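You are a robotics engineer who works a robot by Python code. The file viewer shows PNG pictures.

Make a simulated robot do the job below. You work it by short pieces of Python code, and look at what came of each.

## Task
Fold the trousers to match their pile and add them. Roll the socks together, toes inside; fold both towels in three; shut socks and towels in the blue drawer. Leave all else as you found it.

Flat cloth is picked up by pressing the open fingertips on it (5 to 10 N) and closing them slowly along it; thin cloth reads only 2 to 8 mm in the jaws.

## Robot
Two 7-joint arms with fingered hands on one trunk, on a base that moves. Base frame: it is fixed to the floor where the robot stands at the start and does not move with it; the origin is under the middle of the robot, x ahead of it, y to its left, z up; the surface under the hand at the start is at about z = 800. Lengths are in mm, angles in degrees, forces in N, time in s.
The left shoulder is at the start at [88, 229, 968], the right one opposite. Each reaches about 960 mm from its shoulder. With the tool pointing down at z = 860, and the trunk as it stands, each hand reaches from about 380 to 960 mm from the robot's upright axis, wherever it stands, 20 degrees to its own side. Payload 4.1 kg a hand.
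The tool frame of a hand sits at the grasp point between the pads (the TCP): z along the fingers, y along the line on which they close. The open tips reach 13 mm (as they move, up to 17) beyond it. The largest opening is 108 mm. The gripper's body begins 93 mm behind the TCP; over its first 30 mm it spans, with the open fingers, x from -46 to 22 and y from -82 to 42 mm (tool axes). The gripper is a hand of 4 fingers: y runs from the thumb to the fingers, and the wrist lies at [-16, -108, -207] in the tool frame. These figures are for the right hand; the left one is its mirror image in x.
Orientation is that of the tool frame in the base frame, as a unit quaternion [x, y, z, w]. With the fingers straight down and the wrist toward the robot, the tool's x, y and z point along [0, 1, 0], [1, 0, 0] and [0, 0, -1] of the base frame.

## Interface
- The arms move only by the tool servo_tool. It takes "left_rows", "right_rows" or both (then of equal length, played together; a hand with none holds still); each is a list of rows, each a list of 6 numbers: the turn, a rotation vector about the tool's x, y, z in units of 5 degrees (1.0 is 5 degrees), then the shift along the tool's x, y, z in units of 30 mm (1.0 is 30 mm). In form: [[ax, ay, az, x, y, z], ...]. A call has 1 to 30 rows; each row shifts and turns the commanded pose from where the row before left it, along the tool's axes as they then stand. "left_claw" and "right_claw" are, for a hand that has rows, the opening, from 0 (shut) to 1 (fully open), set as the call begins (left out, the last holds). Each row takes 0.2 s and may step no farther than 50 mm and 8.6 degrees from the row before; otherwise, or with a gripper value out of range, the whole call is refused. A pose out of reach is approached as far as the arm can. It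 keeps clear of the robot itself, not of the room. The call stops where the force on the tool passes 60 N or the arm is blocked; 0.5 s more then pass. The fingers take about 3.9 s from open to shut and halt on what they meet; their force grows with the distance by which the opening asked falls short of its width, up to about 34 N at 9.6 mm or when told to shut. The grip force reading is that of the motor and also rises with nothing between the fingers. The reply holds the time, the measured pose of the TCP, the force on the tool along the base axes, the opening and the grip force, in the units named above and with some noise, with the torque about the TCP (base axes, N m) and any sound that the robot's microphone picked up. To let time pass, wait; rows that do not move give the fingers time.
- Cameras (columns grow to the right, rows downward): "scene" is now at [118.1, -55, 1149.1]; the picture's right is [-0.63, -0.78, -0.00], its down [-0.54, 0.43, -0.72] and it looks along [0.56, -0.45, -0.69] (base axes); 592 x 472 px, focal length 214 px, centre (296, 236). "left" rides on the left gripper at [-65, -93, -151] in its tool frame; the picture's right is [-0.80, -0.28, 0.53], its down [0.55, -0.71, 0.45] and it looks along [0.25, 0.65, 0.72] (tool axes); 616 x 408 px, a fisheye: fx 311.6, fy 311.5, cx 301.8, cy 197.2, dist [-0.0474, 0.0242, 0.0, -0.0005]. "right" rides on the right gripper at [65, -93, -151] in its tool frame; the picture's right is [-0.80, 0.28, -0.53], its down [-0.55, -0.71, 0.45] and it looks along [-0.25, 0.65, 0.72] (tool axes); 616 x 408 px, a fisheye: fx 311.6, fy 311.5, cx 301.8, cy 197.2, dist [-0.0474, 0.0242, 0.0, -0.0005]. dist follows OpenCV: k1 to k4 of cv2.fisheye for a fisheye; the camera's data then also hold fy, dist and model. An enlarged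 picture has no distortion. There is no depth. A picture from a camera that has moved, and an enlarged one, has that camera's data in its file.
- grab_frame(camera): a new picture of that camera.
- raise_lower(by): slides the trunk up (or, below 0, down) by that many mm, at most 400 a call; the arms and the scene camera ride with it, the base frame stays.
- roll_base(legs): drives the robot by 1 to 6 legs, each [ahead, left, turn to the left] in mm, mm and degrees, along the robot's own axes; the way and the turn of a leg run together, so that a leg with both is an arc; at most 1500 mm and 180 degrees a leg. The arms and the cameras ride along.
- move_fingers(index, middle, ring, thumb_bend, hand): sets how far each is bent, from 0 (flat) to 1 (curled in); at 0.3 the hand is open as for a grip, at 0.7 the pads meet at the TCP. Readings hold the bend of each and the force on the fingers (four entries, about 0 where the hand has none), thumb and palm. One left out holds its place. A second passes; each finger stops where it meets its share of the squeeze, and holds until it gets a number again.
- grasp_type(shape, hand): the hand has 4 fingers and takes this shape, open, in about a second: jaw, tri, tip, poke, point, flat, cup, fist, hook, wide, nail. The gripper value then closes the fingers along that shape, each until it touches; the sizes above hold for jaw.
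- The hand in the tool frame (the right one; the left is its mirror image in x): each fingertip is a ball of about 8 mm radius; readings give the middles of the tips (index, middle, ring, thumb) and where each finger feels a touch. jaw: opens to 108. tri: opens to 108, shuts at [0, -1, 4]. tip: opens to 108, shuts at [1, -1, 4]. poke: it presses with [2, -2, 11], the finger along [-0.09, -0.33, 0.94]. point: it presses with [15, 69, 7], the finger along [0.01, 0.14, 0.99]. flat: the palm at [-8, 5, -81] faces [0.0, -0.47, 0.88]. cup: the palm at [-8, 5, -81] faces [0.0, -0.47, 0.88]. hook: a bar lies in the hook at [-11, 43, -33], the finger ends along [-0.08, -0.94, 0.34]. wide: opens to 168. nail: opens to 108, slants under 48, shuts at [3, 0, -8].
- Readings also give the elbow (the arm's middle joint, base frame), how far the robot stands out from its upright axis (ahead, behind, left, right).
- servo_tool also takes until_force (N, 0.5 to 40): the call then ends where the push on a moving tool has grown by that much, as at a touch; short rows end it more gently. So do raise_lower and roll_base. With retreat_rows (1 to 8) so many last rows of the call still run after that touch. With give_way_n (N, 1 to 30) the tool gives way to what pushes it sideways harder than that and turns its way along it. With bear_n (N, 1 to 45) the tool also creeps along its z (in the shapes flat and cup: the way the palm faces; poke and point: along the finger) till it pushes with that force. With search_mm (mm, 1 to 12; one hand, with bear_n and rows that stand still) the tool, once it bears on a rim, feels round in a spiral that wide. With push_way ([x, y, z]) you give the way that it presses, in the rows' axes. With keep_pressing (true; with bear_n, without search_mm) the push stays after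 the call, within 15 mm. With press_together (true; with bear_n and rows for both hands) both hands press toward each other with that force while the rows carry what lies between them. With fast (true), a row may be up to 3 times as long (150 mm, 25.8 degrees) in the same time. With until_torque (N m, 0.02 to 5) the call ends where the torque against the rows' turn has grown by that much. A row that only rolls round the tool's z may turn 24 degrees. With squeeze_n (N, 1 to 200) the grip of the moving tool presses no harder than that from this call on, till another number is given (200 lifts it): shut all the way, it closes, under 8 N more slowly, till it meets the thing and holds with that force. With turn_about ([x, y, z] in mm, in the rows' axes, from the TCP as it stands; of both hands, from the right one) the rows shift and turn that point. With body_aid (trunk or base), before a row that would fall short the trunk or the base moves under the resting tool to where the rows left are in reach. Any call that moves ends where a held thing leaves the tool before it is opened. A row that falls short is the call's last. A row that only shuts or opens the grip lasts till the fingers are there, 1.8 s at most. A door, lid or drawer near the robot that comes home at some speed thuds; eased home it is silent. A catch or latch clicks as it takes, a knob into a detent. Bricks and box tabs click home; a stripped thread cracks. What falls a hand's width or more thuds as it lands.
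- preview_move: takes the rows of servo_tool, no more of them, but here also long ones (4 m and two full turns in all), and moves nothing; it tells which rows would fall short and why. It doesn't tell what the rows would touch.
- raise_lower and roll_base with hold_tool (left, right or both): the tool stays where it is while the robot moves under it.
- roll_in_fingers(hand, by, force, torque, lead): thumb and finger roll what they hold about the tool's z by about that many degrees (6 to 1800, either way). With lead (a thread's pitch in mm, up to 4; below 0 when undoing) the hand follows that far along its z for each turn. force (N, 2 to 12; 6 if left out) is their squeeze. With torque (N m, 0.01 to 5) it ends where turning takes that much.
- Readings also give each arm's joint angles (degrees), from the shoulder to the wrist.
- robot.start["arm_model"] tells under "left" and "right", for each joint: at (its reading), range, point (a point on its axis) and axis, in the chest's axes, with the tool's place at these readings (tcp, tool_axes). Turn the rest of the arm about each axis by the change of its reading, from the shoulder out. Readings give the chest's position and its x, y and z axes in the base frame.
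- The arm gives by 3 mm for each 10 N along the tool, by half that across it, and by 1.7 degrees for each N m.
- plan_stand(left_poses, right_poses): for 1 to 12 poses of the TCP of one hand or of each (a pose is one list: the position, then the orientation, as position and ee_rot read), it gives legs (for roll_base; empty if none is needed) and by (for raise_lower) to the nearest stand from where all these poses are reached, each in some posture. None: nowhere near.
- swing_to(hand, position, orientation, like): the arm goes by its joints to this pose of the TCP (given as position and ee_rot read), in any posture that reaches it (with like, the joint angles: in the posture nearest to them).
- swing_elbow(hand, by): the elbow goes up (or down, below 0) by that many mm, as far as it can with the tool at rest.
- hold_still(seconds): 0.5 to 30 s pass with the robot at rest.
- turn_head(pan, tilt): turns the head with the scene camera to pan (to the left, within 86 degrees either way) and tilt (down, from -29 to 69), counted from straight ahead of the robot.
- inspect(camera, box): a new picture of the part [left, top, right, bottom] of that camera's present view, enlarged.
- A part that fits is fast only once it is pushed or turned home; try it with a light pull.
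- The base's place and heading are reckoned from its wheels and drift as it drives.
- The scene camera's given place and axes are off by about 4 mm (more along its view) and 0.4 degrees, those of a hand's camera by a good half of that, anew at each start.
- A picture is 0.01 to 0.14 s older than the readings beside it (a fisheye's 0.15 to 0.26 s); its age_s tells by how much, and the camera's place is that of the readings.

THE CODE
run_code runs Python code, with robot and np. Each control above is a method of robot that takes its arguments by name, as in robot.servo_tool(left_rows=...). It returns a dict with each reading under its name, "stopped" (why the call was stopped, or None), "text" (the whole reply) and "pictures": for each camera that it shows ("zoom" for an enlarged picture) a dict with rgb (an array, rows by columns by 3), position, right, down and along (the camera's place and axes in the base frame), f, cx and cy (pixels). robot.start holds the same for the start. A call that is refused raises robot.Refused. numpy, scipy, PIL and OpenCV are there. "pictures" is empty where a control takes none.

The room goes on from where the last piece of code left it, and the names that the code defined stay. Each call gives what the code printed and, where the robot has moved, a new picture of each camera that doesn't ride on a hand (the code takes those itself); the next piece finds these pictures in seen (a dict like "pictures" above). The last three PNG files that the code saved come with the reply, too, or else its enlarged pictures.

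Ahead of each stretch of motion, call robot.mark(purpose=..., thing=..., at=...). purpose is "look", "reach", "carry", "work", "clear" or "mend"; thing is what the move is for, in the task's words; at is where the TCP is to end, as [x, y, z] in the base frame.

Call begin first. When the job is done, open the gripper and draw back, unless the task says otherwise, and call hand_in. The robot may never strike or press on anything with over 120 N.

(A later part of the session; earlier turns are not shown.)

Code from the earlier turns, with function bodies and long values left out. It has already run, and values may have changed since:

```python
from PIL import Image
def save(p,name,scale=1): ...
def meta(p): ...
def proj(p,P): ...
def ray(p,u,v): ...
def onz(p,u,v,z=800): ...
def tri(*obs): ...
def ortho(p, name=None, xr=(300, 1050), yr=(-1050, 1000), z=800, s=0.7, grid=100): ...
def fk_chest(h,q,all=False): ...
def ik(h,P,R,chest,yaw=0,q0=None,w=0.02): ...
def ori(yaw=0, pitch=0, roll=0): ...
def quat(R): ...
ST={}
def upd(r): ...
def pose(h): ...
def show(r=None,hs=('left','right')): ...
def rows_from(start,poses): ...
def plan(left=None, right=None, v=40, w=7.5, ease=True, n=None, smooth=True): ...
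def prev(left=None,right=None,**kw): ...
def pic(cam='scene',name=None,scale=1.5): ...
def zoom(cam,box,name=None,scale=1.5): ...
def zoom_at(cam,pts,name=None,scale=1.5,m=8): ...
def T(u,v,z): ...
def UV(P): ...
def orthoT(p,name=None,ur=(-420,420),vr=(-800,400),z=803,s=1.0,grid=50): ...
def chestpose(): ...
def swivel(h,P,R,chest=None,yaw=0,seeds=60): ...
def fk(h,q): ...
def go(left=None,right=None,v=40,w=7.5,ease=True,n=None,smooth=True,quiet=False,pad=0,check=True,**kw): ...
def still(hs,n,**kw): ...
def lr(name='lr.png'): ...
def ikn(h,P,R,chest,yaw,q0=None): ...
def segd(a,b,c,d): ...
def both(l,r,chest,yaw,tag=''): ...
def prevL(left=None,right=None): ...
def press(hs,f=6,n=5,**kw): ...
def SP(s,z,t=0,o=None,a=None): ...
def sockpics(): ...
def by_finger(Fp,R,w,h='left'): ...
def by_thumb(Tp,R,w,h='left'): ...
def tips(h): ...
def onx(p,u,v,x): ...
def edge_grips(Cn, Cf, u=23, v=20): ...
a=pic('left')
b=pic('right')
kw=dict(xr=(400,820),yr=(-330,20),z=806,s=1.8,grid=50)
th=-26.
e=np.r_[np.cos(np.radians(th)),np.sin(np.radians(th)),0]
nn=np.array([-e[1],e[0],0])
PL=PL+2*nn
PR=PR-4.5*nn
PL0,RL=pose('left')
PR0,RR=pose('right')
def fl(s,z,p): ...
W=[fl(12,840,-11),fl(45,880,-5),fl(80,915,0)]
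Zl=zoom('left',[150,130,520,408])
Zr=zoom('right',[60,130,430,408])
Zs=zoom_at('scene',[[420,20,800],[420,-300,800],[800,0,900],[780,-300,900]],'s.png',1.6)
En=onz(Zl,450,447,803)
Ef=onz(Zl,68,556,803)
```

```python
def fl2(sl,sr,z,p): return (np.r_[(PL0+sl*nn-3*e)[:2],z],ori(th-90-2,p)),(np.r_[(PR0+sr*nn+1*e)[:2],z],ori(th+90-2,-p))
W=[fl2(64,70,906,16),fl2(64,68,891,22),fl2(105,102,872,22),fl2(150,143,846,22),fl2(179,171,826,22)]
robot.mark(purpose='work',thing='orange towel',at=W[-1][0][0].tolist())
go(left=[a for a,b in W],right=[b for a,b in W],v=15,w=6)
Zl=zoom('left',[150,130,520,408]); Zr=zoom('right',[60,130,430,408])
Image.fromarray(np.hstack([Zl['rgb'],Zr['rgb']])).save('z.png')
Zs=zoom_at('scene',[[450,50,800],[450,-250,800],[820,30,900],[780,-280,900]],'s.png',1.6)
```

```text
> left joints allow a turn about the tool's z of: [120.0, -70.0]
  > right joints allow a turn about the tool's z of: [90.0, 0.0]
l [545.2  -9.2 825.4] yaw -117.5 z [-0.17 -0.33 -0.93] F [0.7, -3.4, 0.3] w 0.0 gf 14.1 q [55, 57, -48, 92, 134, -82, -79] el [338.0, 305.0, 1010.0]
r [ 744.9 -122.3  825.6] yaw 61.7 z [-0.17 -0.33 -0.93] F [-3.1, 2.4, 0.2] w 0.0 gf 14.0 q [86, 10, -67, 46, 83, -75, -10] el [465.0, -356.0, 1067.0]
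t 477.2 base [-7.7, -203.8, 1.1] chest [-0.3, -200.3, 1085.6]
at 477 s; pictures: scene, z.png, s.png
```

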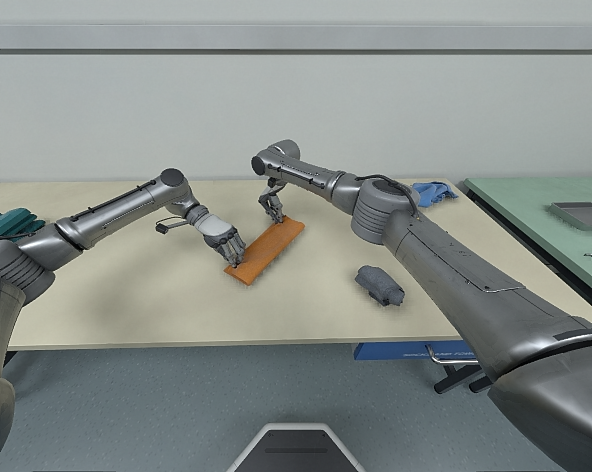

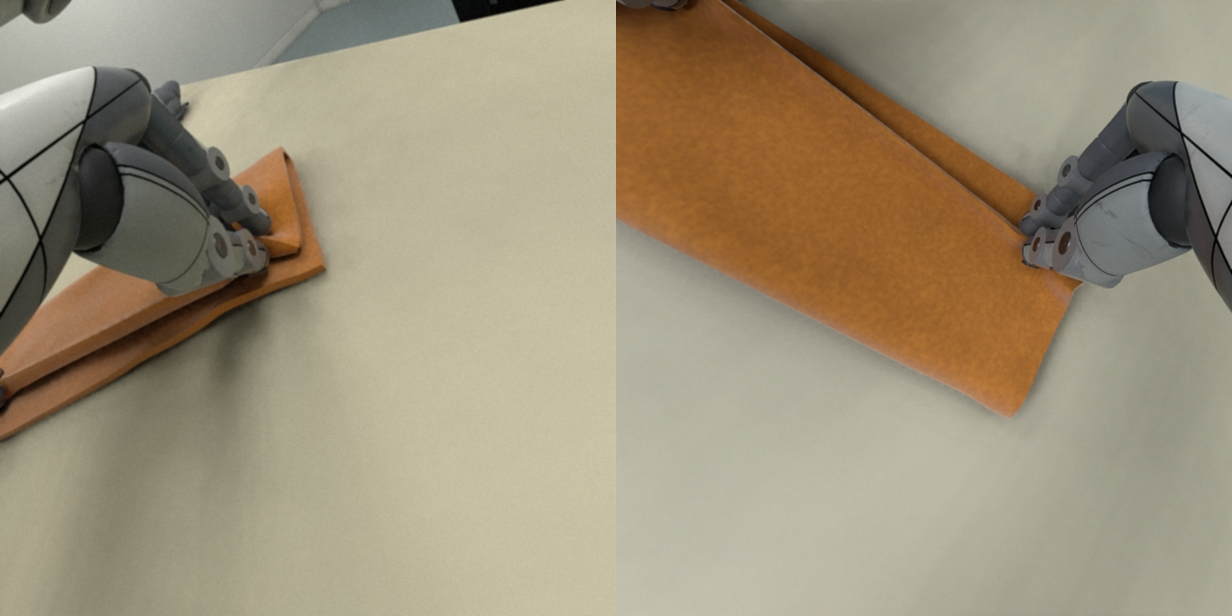

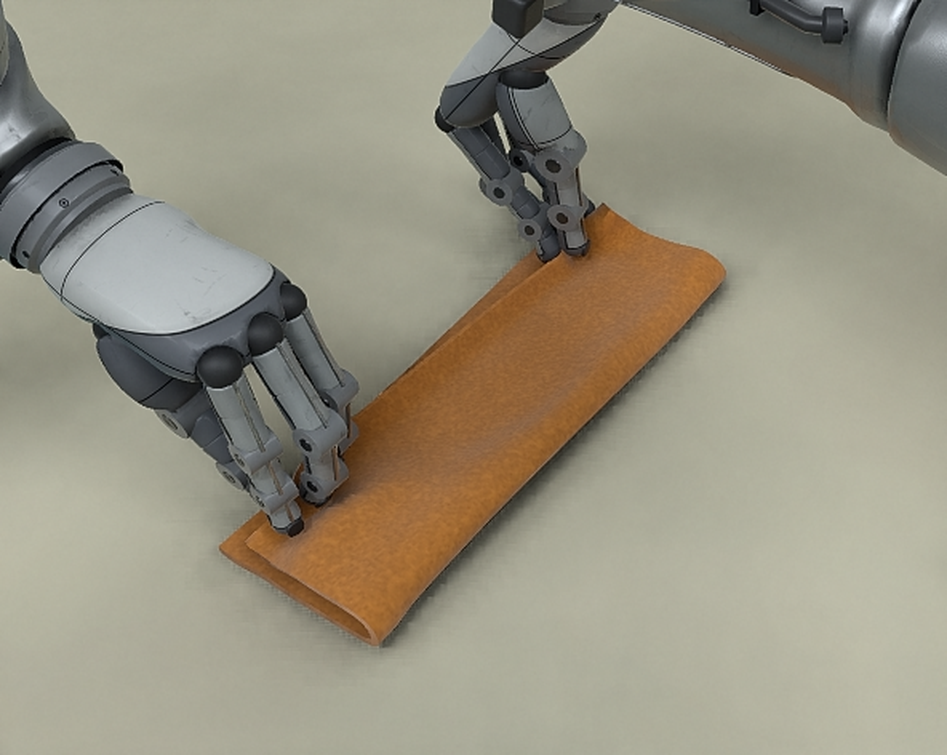

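```python
S=lambda X:(round(float((X-PL0)@nn)),round(float((X-PL0)@e)))
print('hem near',S(onz(Zl,326,269,803)),S(onz(Zs,219/1.6,548/1.6,803)))
print('hem mid',S(onz(Zl,130,370,803)),S(onz(Zl,0,440,803)),S(onz(Zr,1035-616,190,803)),S(onz(Zr,850-616,75,803)))
X=tri((Zl,300,251),(Zs,247/1.6,541/1.6)); print('nose near',S(X[0]),X)
print('nose mid',[S(onz(Zr,850-616,97,z)) for z in (812,818)],[S(onz(Zl,130,335,z)) for z in (812,818)])
print('rear',S(onz(Zs,378/1.6,645/1.6,805)),S(onz(Zs,540/1.6,468/1.6,806)),S(onz(Zs,726/1.6,278/1.6,808)))
print('tcp',S(pose('left')[0]),S(pose('right')[0]))
```

```text
hem near (208, -36) (202, -33)
hem mid (200, 94) (194, 216) (188, 214) (190, 92)
nose near (191, -26) (array([529.25015295,  11.2619155 , 805.57878285]), [1.2692212331789239, 1.2692212331789934])
nose mid [(178, 102), (176, 103)] [(184, 88), (192, 81)]
rear (101, -44) (92, 78) (72, 253)
tcp (180, -3) (166, 226)
at 477 s; pictures: none, as the robot has not moved
```

```python
W=[fl2(185,178,840,22),fl2(195,189,836,22),fl2(196,190,822,22)]
robot.mark(purpose='work',thing='orange towel',at=W[-1][0][0].tolist())
go(left=[a for a,b in W],right=[b for a,b in W],v=10,quiet=True)
PL,RL=pose('left');PR,RR=pose('right')
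robot.mark(purpose='clear',thing='orange towel',at=[520,40,900])
go(left=[(PL+5*nn+[0,0,4],RL)],right=[(PR+5*nn+[0,0,4],RR)],n=3,ease=False,left_claw=.16,right_claw=.16,quiet=True)
go(left=[(PL+16*nn+[0,0,30],RL),([545,60,900],ori(-105,10))],right=[(PR+12*nn+[0,0,30],RR),([735,-170,905],ori(70,0))],v=28)
Zs=zoom_at('scene',[[450,50,800],[450,-250,800],[820,30,900],[780,-280,900]],'s.png',1.6)
a=pic('left');b=pic('right')
kw=dict(xr=(440,840),yr=(-280,60),z=808,s=1.5,grid=50)
Image.fromarray(np.hstack([ortho(Zs,None,**kw),ortho(a,None,**kw),ortho(b,None,**kw)])).save('o.png')
Z1=zoom_at('scene',[[470,40,800],[470,-110,800],[570,40,830],[570,-110,830]],'s1.png',1.4)
```

```text
Traceback (most recent call last):
  File "code141", line 6, in <module>
    go(left=[(PL+5*nn+[0,0,4],RL)],right=[(PR+5*nn+[0,0,4],RR)],n=3,ease=False,left_claw=.16,right_claw=.16,quiet=True)
    ~~^^^^^^^^^^^^^^^^^^^^^^^^^^^^^^^^^^^^^^^^^^^^^^^^^^^^^^^^^^^^^^^^^^^^^^^^^^^^^^^^^^^^^^^^^^^^^^^^^^^^^^^^^^^^^^^^^
  File "code14", line 10, in go
    if 'every row is in reach' not in t or 'short' in t: raise RuntimeError('preview (part %d): '%i+t)
                                                         ^^^^^^^^^^^^^^^^^^^^^^^^^^^^^^^^^^^^^^^^^^^^^
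RuntimeError: preview (part 0): right hand would fall short: row 2 (row 2: the arm is stretched; short by 4.0 mm and 0.0 degrees; no clear posture reaches the last pose from here; it does with the base 100.0 mm ahead and 0.0 to the left; it does with the tool turned by [27.0, -14.0, 0.0] degrees about the base axes; with body_aid the robot looks for a place from which the rows are in reach)
left fingertips at the last pose, as now bent (base frame): [[541.0, 6.0, 824.0], [559.0, -3.0, 825.0], [578.0, -6.0, 826.0], [557.0, 16.0, 820.0]]
right fingertips at the last pose, as now bent (base frame): [[748.0, -100.0, 821.0], [764.0, -106.0, 821.0], [779.0, -116.0, 826.0], [749.0, -112.0, 826.0]]
at 479 s; pictures: scene
```

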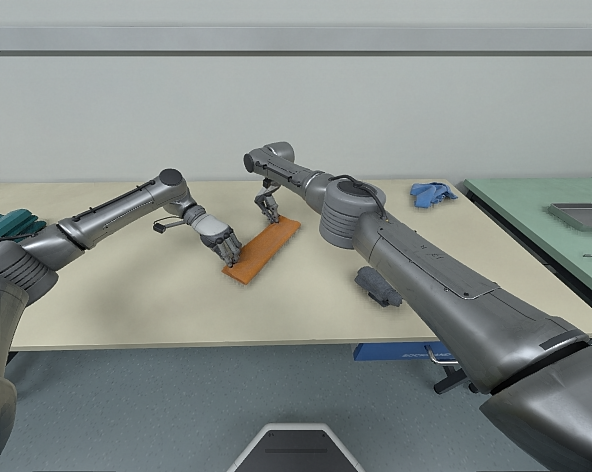

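```python
show()
PL,RL=pose('left');PR,RR=pose('right')
go(left=[(PL+5*nn+[0,0,4],RL)],right=[(PR+2*nn+[0,0,3],ori(th+88,-15))],n=3,ease=False,left_claw=.16,right_claw=.16,quiet=True)
go(left=[(PL+16*nn+[0,0,30],RL),([545,60,900],ori(-105,10))],right=[(PR+3*nn+[0,0,30],ori(th+90,-6)),([715,-190,905],ori(70,0))],v=28)
Zs=zoom_at('scene',[[450,50,800],[450,-250,800],[820,30,900],[780,-280,900]],'s.png',1.6)
a=pic('left');b=pic('right')
kw=dict(xr=(440,840),yr=(-280,60),z=808,s=1.5,grid=50)
Image.fromarray(np.hstack([ortho(Zs,None,**kw),ortho(a,None,**kw),ortho(b,None,**kw)])).save('o.png')
Z1=zoom_at('scene',[[470,40,800],[470,-110,800],[570,40,830],[570,-110,830]],'s1.png',1.4)
```

```text
l [552.4   5.6 823.1] yaw -118.3 z [-0.18 -0.33 -0.93] F [3.9, -0.2, 2.1] w 0.0 gf 13.7 q [55, 56, -48, 89, 134, -85, -81] el [340.0, 302.0, 1011.0]
r [ 754.2 -105.9  822.2] yaw 62.2 z [-0.17 -0.33 -0.93] F [-4.3, 1.6, 2.0] w 0.0 gf 13.8 q [89, 1, -67, 27, 86, -74, -20] el [447.0, -292.0, 1078.0]
t 479.0 base [-7.6, -203.8, 1.1] chest [-0.5, -199.9, 1089.5]
STOPPED: stopped in row 3 (left hand): the held thing left the tool; the commanded pose is now the measured one
  > left joints allow a turn about the tool's z of: [110.0, -220.0]
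  > right joints allow a turn about the tool's z of: [120.0, -20.0]
  > stopped in row 3 (left hand): the held thing left the tool; the commanded pose is now the measured one
l [559.2  29.2 865. ] yaw -115.4 z [-0.15 -0.3  -0.94] F [-3.1, -2.0, -1.5] w 17.4 gf 0.1 q [58, 61, -47, 91, 136, -85, -77] el [332.0, 319.0, 1040.0]
r [ 752.8 -108.9  866.2] yaw 65.2 z [-0.04 -0.08 -1.  ] F [-0.7, 1.0, 0.2] w 18.6 gf 0.0 q [83, 21, -66, 65, 86, -61, -6] el [474.0, -435.0, 1074.0]
t 482.1 base [-7.7, -203.8, 1.1] chest [0.1, -200.2, 1086.1]
at 482 s; pictures: scene, s.png, o.png, s1.png
```

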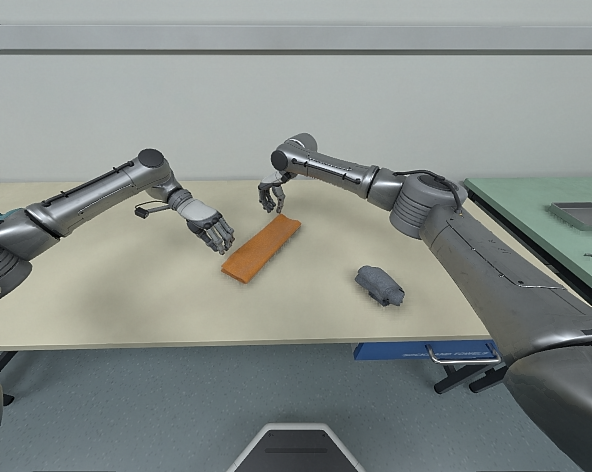

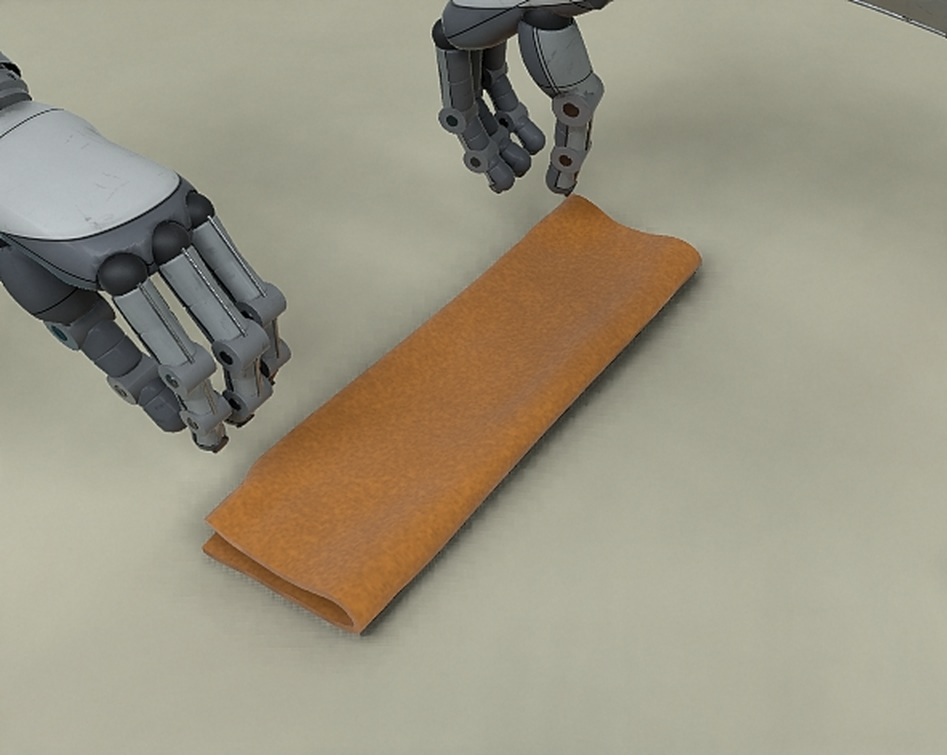

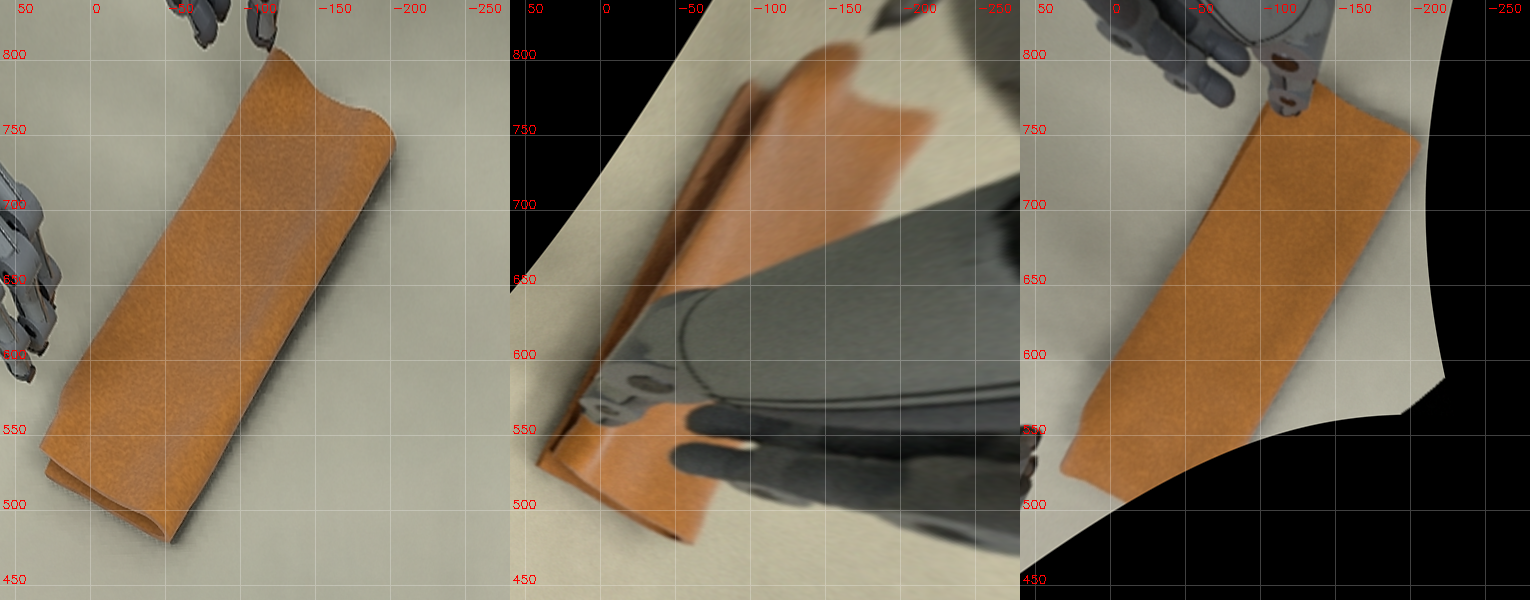

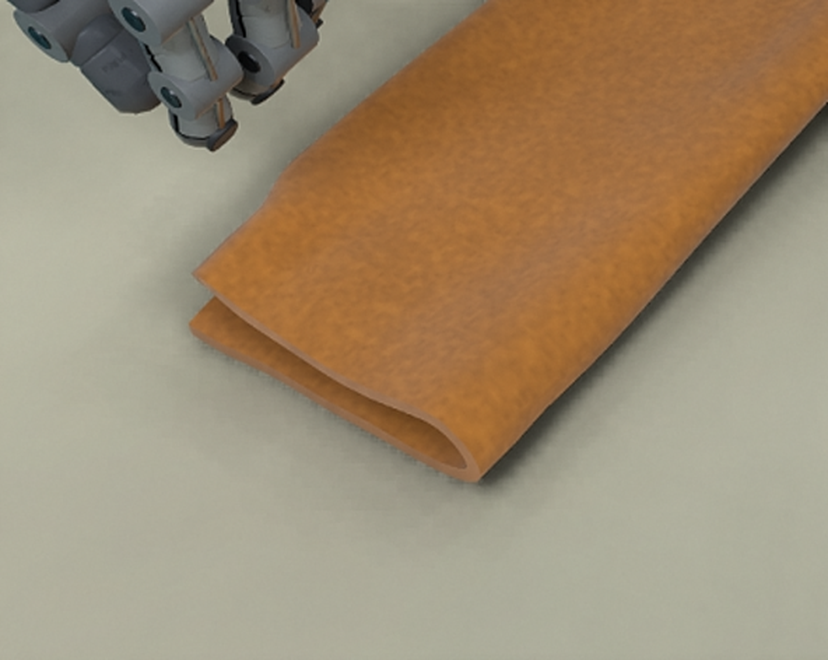

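```python
robot.mark(purpose='reach',thing='blue towel',at=[690,-560,950])
go(left=[([620,0,950],ori(-80,5))],right=[([640,-360,960],ori(70,0))],v=40,left_claw=.33,right_claw=.33,quiet=True)
r=robot.roll_base(legs=[[60,-520,0]]); show(r)
bb=[[840,-640,800],[840,-900,800],[1100,-640,860],[1100,-900,860]]
Zb=zoom_at('scene',bb,'tb.png',1.9)
a,b=lr()
```

```text
l [ 688.6 -515.5  950.6] yaw -80.6 z [ 0.02 -0.08 -1.  ] F [-0.6, 0.0, -1.6] w 34.8 gf 0.2 q [71, 68, -55, 105, 115, -62, -32] el [403.0, -186.0, 1120.0]
r [ 705.8 -875.8  959.2] yaw 69.3 z [ 0.  0. -1.] F [-1.3, -1.3, -0.3] w 35.6 gf 0.0 q [71, 64, -53, 108, 100, -65, -11] el [429.0, -1213.0, 1109.0]
t 488.4 base [61.3, -710.9, 0.5] chest [66.6, -710.8, 1087.4]
at 488 s; pictures: scene, tb.png, lr.png
```

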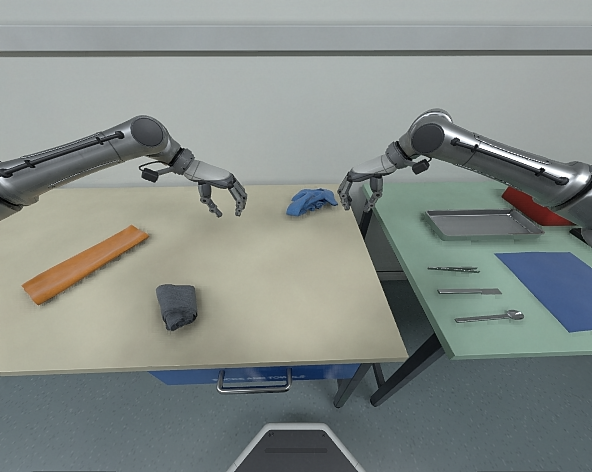

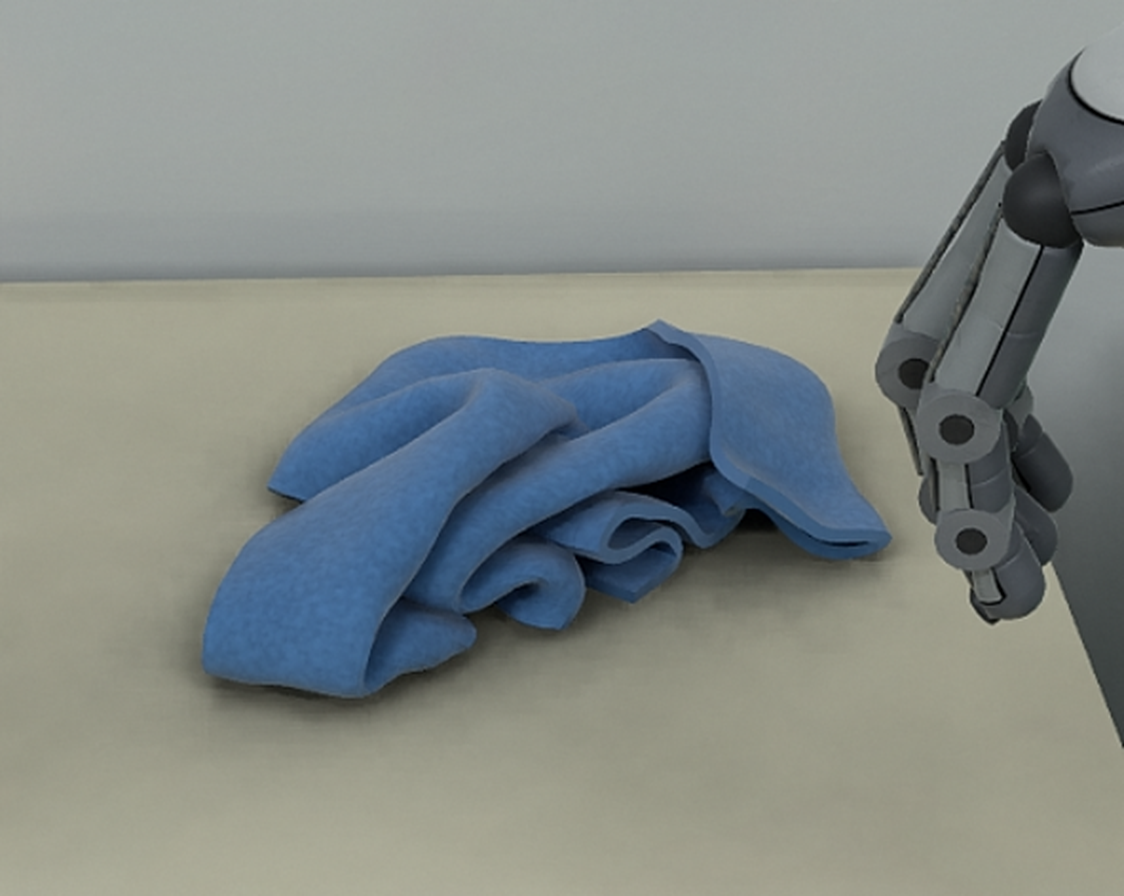

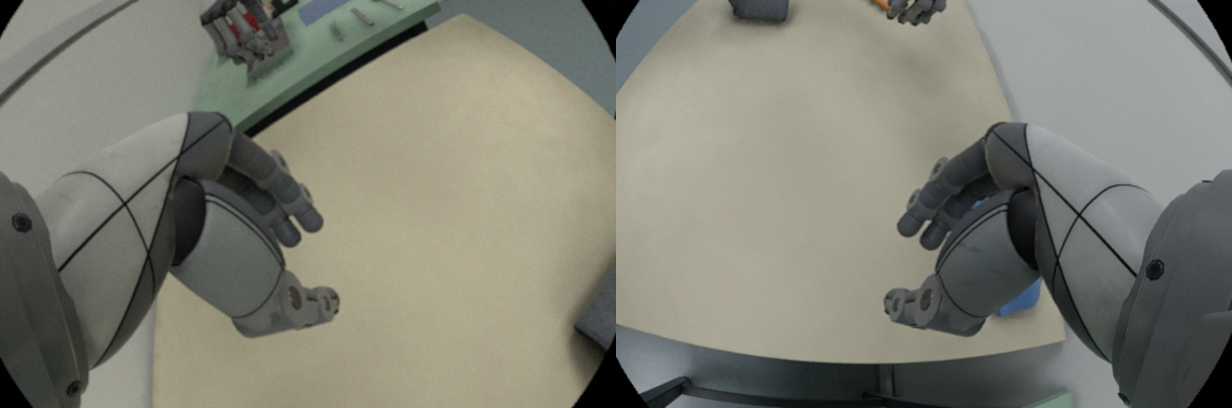

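```python
for nm,uv,z in [('n1',(205,668),808),('n2',(368,695),808),('c',(632,602),803),('tip',(890,540),808),('l',(268,488),805),('top',(660,322),850)]:
    print(nm,onz(Zb,uv[0]/1.9,uv[1]/1.9,z).round())
robot.mark(purpose='reach',thing='blue towel',at=[885,-675,895])
go(left=[([885,-672,895],ori(-35,12))],v=35)
Zl=zoom('left',[230,60,560,380],'tl.png',1.6)
ortho(Zl,'o.png',xr=(820,1100),yr=(-900,-620),z=812,s=2.8,grid=50);
```

```text
n1 [ 874. -665.  808.]
n2 [ 861. -712.  808.]
c [ 916. -793.  803.]
tip [ 943. -874.  808.]
l [ 975. -680.  805.]
top [1002. -804.  850.]
  > left joints allow a turn about the tool's z of: [60.0, -110.0]
l [ 884.4 -672.4  895.5] yaw -35.0 z [ 0.17 -0.12 -0.98] F [-0.6, 0.1, -1.1] w 34.8 gf 0.1 q [77, 38, -70, 81, 60, -44, 32] el [510.0, -345.0, 1064.0]
t 490.7 base [61.3, -710.8, 0.5] chest [67.2, -711.2, 1086.8]
at 491 s; pictures: scene, tl.png, o.png
```

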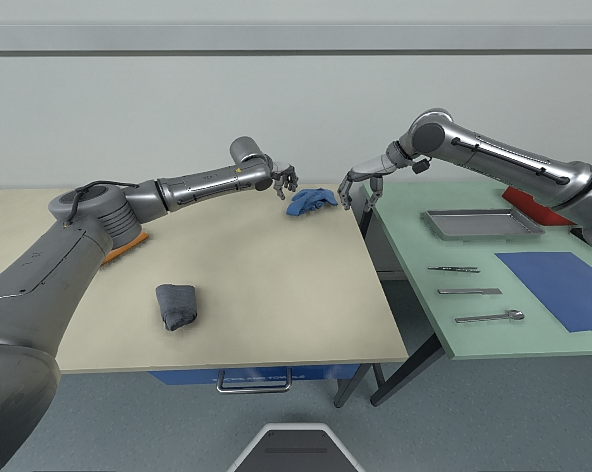

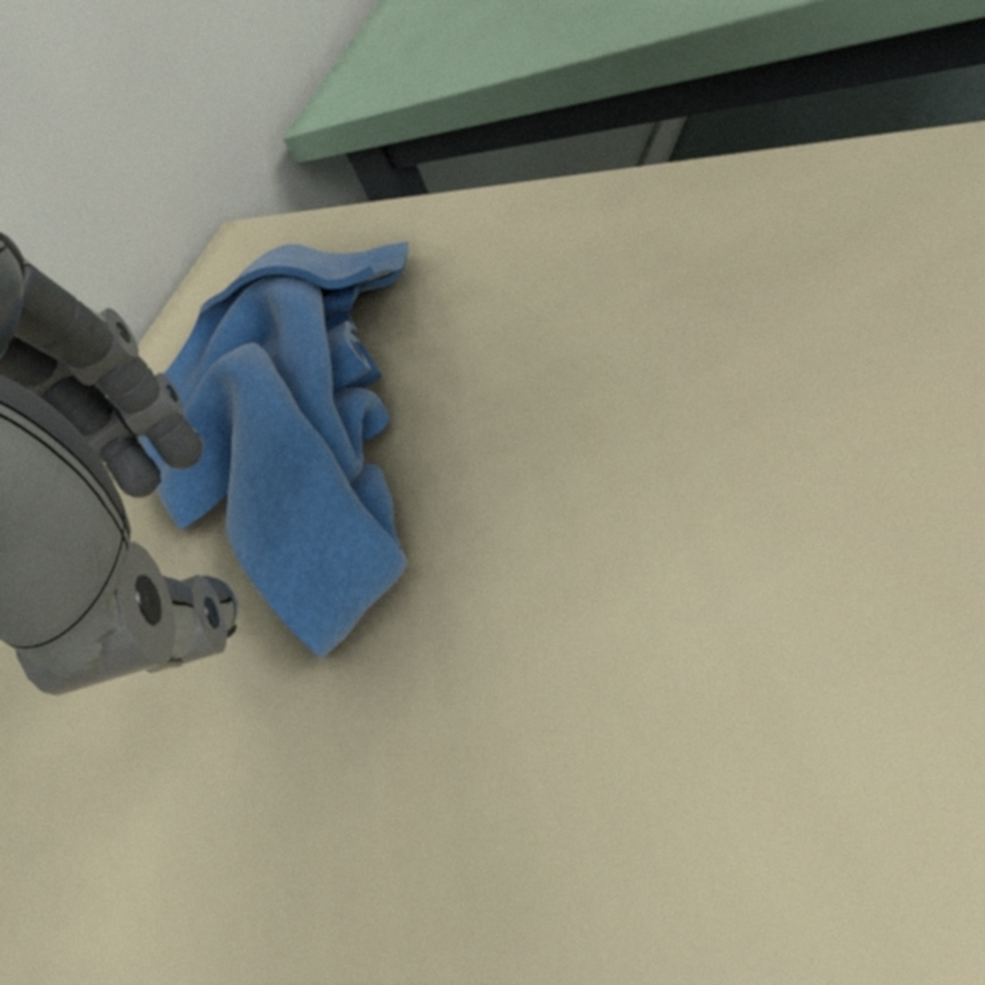

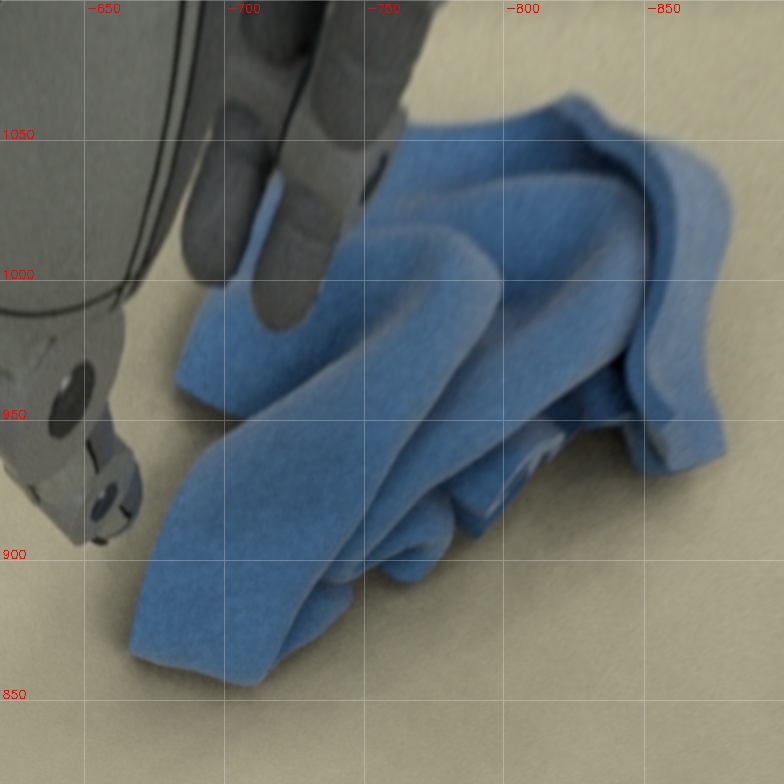

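```python
yw=-17; d=np.r_[np.cos(np.radians(yw)),np.sin(np.radians(yw)),0]
R=ori(yw,14); w=ST['left_grip_width']
Pg=by_thumb(np.array([862,-682,809.5])-10*d,R,w); print(Pg)
robot.mark(purpose='reach',thing='blue towel',at=Pg.tolist())
go(left=[(Pg+[-3,0,32],R),(Pg,R)],v=20); print(tips('left'))
Z0=zoom('left',[220,120,480,380])
go(left=[(Pg+[0,0,-4],R)],n=5,ease=False,pad=3,left_claw=0,squeeze_n=16); print(ST['left_fingertips'])
P,R=pose('left')
robot.mark(purpose='carry',thing='blue towel',at=[850,-670,890])
go(left=[(P+[-4,2,25],R),([850,-670,890],ori(-25,16))],v=22)
Z1=zoom('left',[220,120,480,380]); Image.fromarray(np.hstack([Z0['rgb'],Z1['rgb']])).save('z.png')
Zs=zoom_at('scene',[[800,-620,800],[800,-900,800],[1050,-620,930],[1050,-900,860]],'s.png',1.7)
```

```text
[ 875.71057606 -689.32881903  819.40373403]
  > left joints allow a turn about the tool's z of: [40.0, -70.0]
l [ 876.5 -689.3  820.9] yaw -17.1 z [ 0.23 -0.07 -0.97] F [-0.2, -0.5, 1.1] w 35.2 gf 0.0 q [68, 31, -70, 82, 30, -52, 62] el [503.0, -371.0, 992.0]
t 492.3 base [61.3, -710.8, 0.5] chest [66.5, -711.4, 1087.7]
[[ 899.2 -704.4  824. ]
 [ 904.4 -686.8  823.4]
 [ 908.6 -670.4  827.1]
 [ 854.2 -680.2  812.3]]
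  > left joints allow a turn about the tool's z of: [40.0, -70.0]
l [ 876.3 -689.6  818.2] yaw -17.0 z [ 0.24 -0.07 -0.97] F [-1.0, 0.2, 6.8] w 2.2 gf 9.2 q [68, 31, -70, 82, 30, -52, 63] el [503.0, -372.0, 990.0]
t 494.4 base [61.3, -710.8, 0.5] chest [65.8, -711.3, 1087.6]
[[-8.8, 20.0, 5.3], [9.1, 12.3, 5.5], [26.9, 3.0, 0.2], [-0.6, -9.0, 4.9]]
  > left joints allow a turn about the tool's z of: [30.0, -130.0]
l [ 849.9 -670.2  886. ] yaw -25.1 z [ 0.24 -0.12 -0.96] F [0.6, -1.7, -1.3] w 2.4 gf 16.2 q [70, 40, -69, 94, 38, -51, 56] el [495.0, -320.0, 1032.0]
t 496.2 base [61.3, -710.8, 0.5] chest [67.0, -711.2, 1087.6]
at 496 s; pictures: scene, z.png, s.png
```

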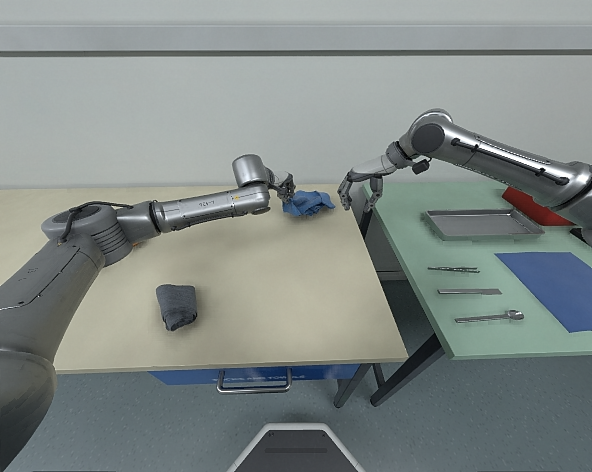

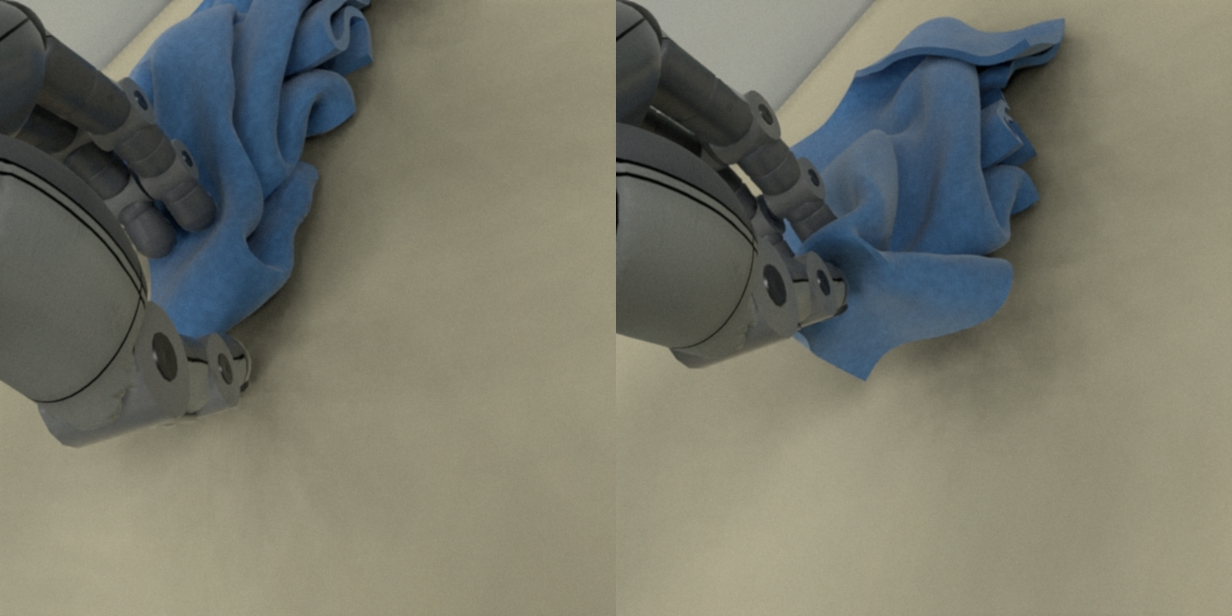

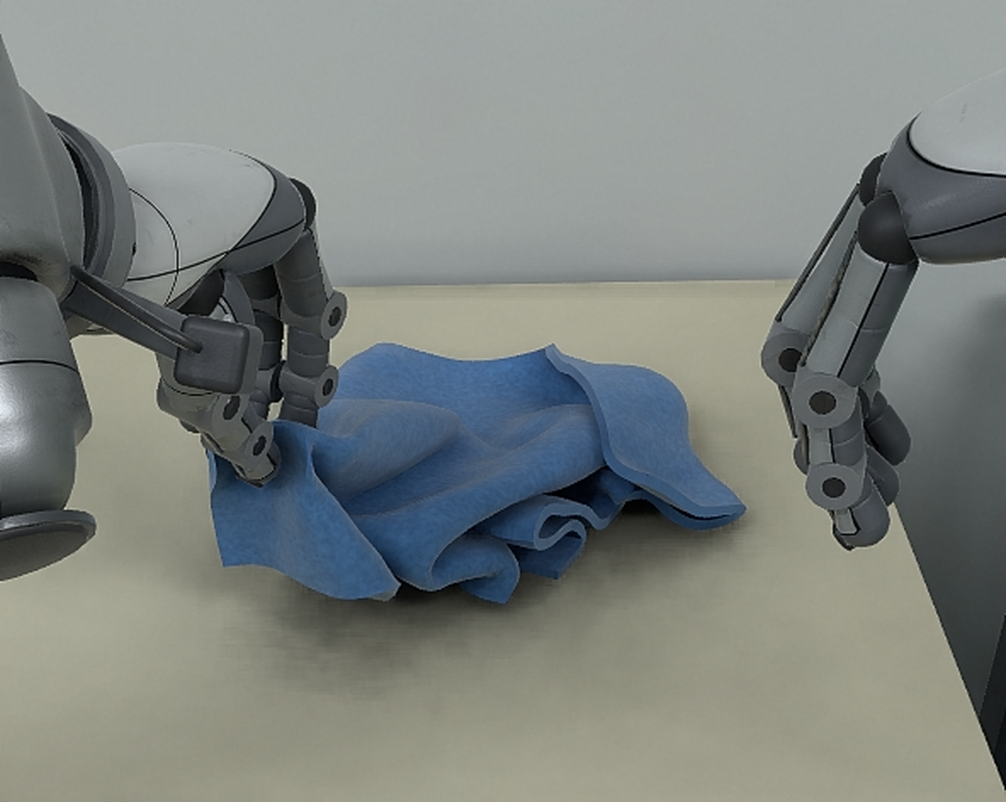

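```python
path=[([830,-665,1000],ori(-32,20)),([790,-665,1130],ori(-45,26)),([750,-680,1215],ori(-60,30))]
robot.mark(purpose='carry',thing='blue towel',at=path[-1][0])
go(left=path,v=38)
robot.hold_still(seconds=0.6)
Zs=zoom_at('scene',[[720,-520,1260],[720,-840,1260],[720,-520,820],[720,-840,820]],'s.png',1.7)
a,b=lr(); Zr=zoom('right',[100,0,460,200],'zr.png',1.4)
```

```text
> left joints allow a turn about the tool's z of: [100.0, -200.0]
l [ 749.5 -680.6 1214.6] yaw -59.8 z [ 0.25 -0.43 -0.86] F [-0.4, -0.2, -2.4] w 2.0 gf 15.9 q [90, 57, -50, 101, 96, -46, 10] el [459.0, -263.0, 1194.0]
t 499.1 base [61.3, -710.8, 0.5] chest [66.7, -710.8, 1087.1]
at 501 s; pictures: scene, s.png, lr.png, zr.png
```

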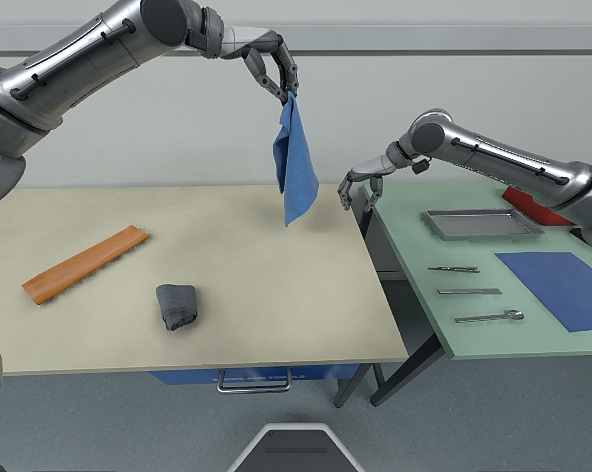

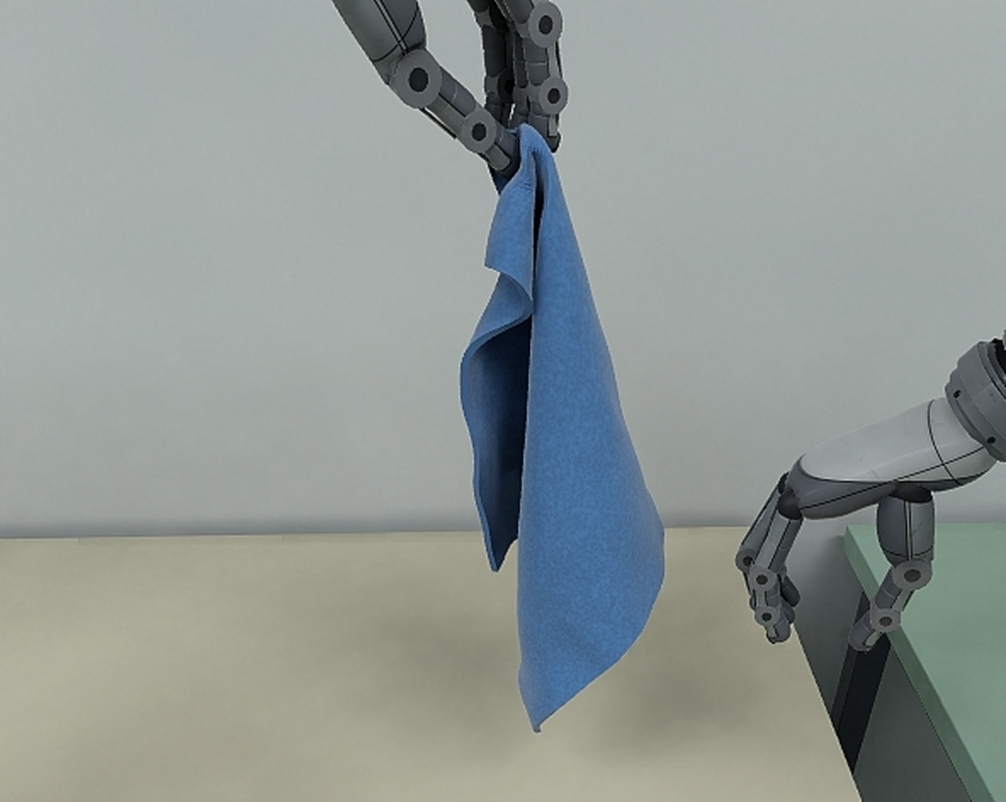

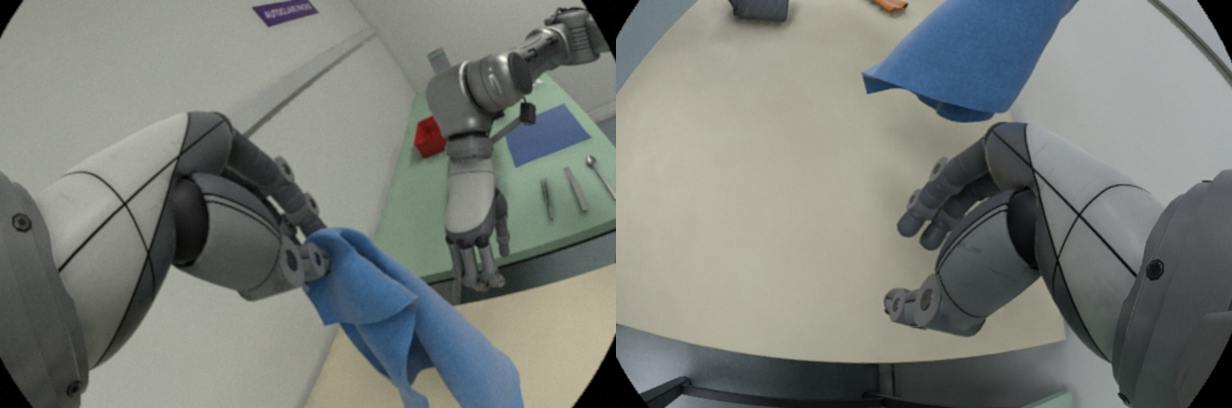

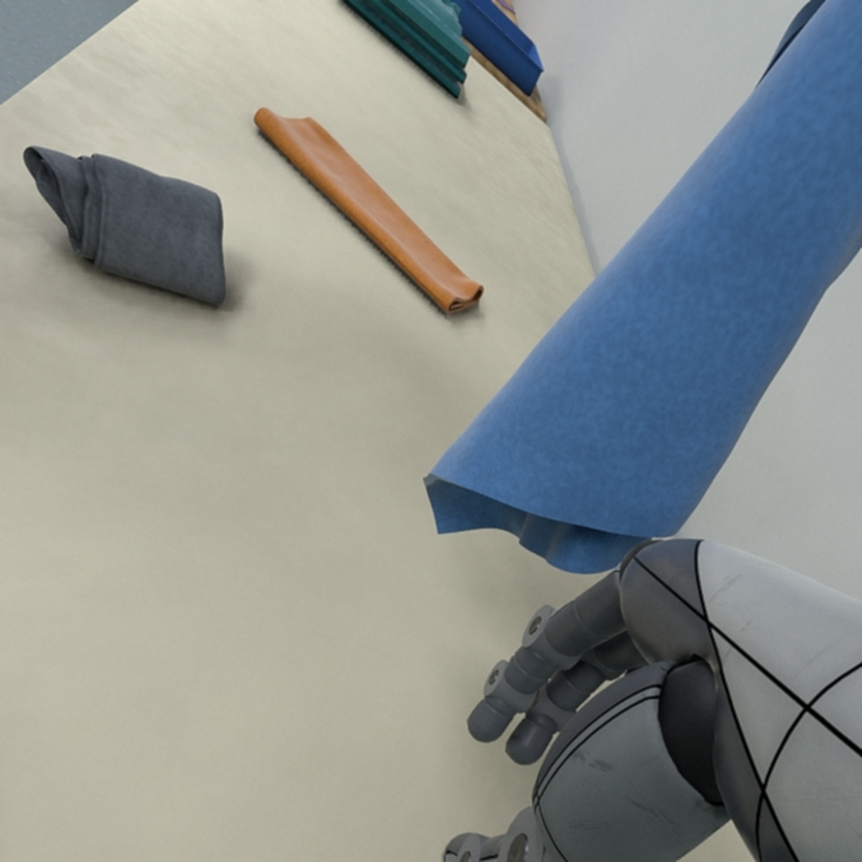

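```python
print('K2',tri((Zs,537/1.7,730/1.7),(Zr,438/1.4,533/1.4)))
print('fold',tri((Zs,520/1.7,690/1.7),(Zr,425/1.4,478/1.4)),tri((Zs,537/1.7,730/1.7),(Zr,425/1.4,478/1.4)))
print('rlobe',tri((Zs,662/1.7,560/1.7),(Zr,680/1.4,533/1.4)))
print('K0',tri((Zs,485/1.7,265/1.7),(a,327,324)))
print('wave',tri((Zs,530/1.7,315/1.7),(a,415,298)))
Zl=zoom('left',[280,210,560,408],'zl.png',1.5)
```

```text
K2 (array([ 706.19951506, -687.12187044,  878.70818509]), [7.961065485743645, 7.961065485743596])
fold (array([ 687.30580318, -680.66832858,  918.02302734]), [1.7506911936371554, 1.7506911936370944]) (array([ 678.47706703, -686.86818821,  908.46560509]), [12.611662596552165, 12.611662596552188])
rlobe (array([ 755.75266976, -772.7753639 ,  999.82950117]), [18.891657673595837, 18.891657673595766])
K0 (array([ 767.61911974, -665.83686834, 1158.5285248 ]), [3.3016805580289383, 3.3016805580288806])
wave (array([ 709.33979285, -691.43450354, 1149.04290294]), [1.7276282058323025, 1.7276282058322259])
at 503 s; pictures: zl.png
```

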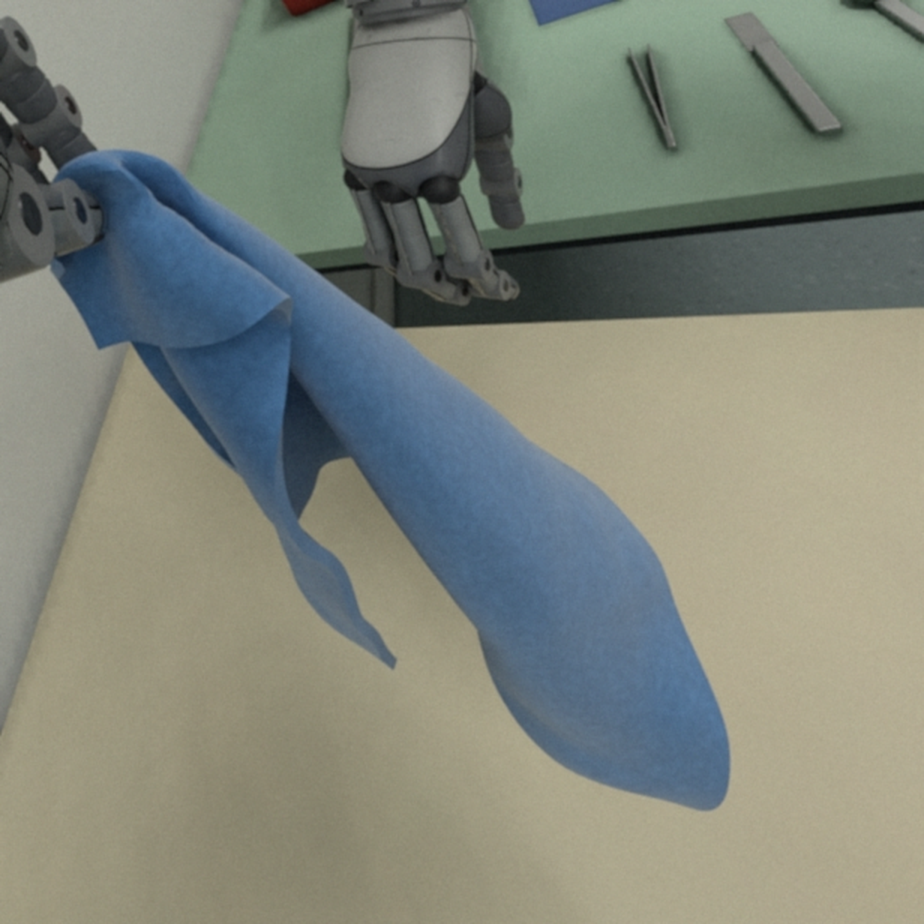

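```python
Pr,Rr=pose('right')
lp=[([790,-600,1190],ori(-66,28)),([808,-552,1160],ori(-68,26))]
robot.mark(purpose='work',thing='blue towel',at=[545,-770,880])
go(left=lp,v=22,quiet=True)
lp=[([760,-592,1112],ori(-70,22)),([655,-680,990],ori(-72,15)),([548,-768,880],ori(-75,8))]
rp=[(Pr+[15,-10,5],Rr),(Pr+[35,-20,15],ori(75,0)),([760,-900,985],ori(80,0))]
print(prevL(left=lp,right=rp))
go(left=lp,right=rp,v=28)
Zs=zoom_at('scene',[[500,-440,800],[500,-860,800],[880,-440,850],[880,-860,850]],'s.png',1.8)
a,b=lr()
```

```text
every row is in reach
  > left joints allow a turn about the tool's z of: [210.0, -120.0]
  > right joints allow a turn about the tool's z of: [230.0, -70.0]
l [ 546.9 -767.6  880.9] yaw -75.2 z [ 0.03 -0.14 -0.99] F [-1.7, -1.4, -1.6] w 2.2 gf 15.6 q [70, 45, -69, 132, 60, -52, 30] el [482.0, -292.0, 1036.0]
r [ 760.2 -900.   985.2] yaw 80.0 z [-0.  0. -1.] F [-2.5, -0.1, -1.9] w 35.6 gf 0.1 q [76, 57, -50, 87, 110, -77, -33] el [463.0, -1174.0, 1114.0]
t 510.5 base [61.3, -710.8, 0.5] chest [66.7, -711.1, 1085.2]
at 510 s; pictures: scene, s.png, lr.png
```

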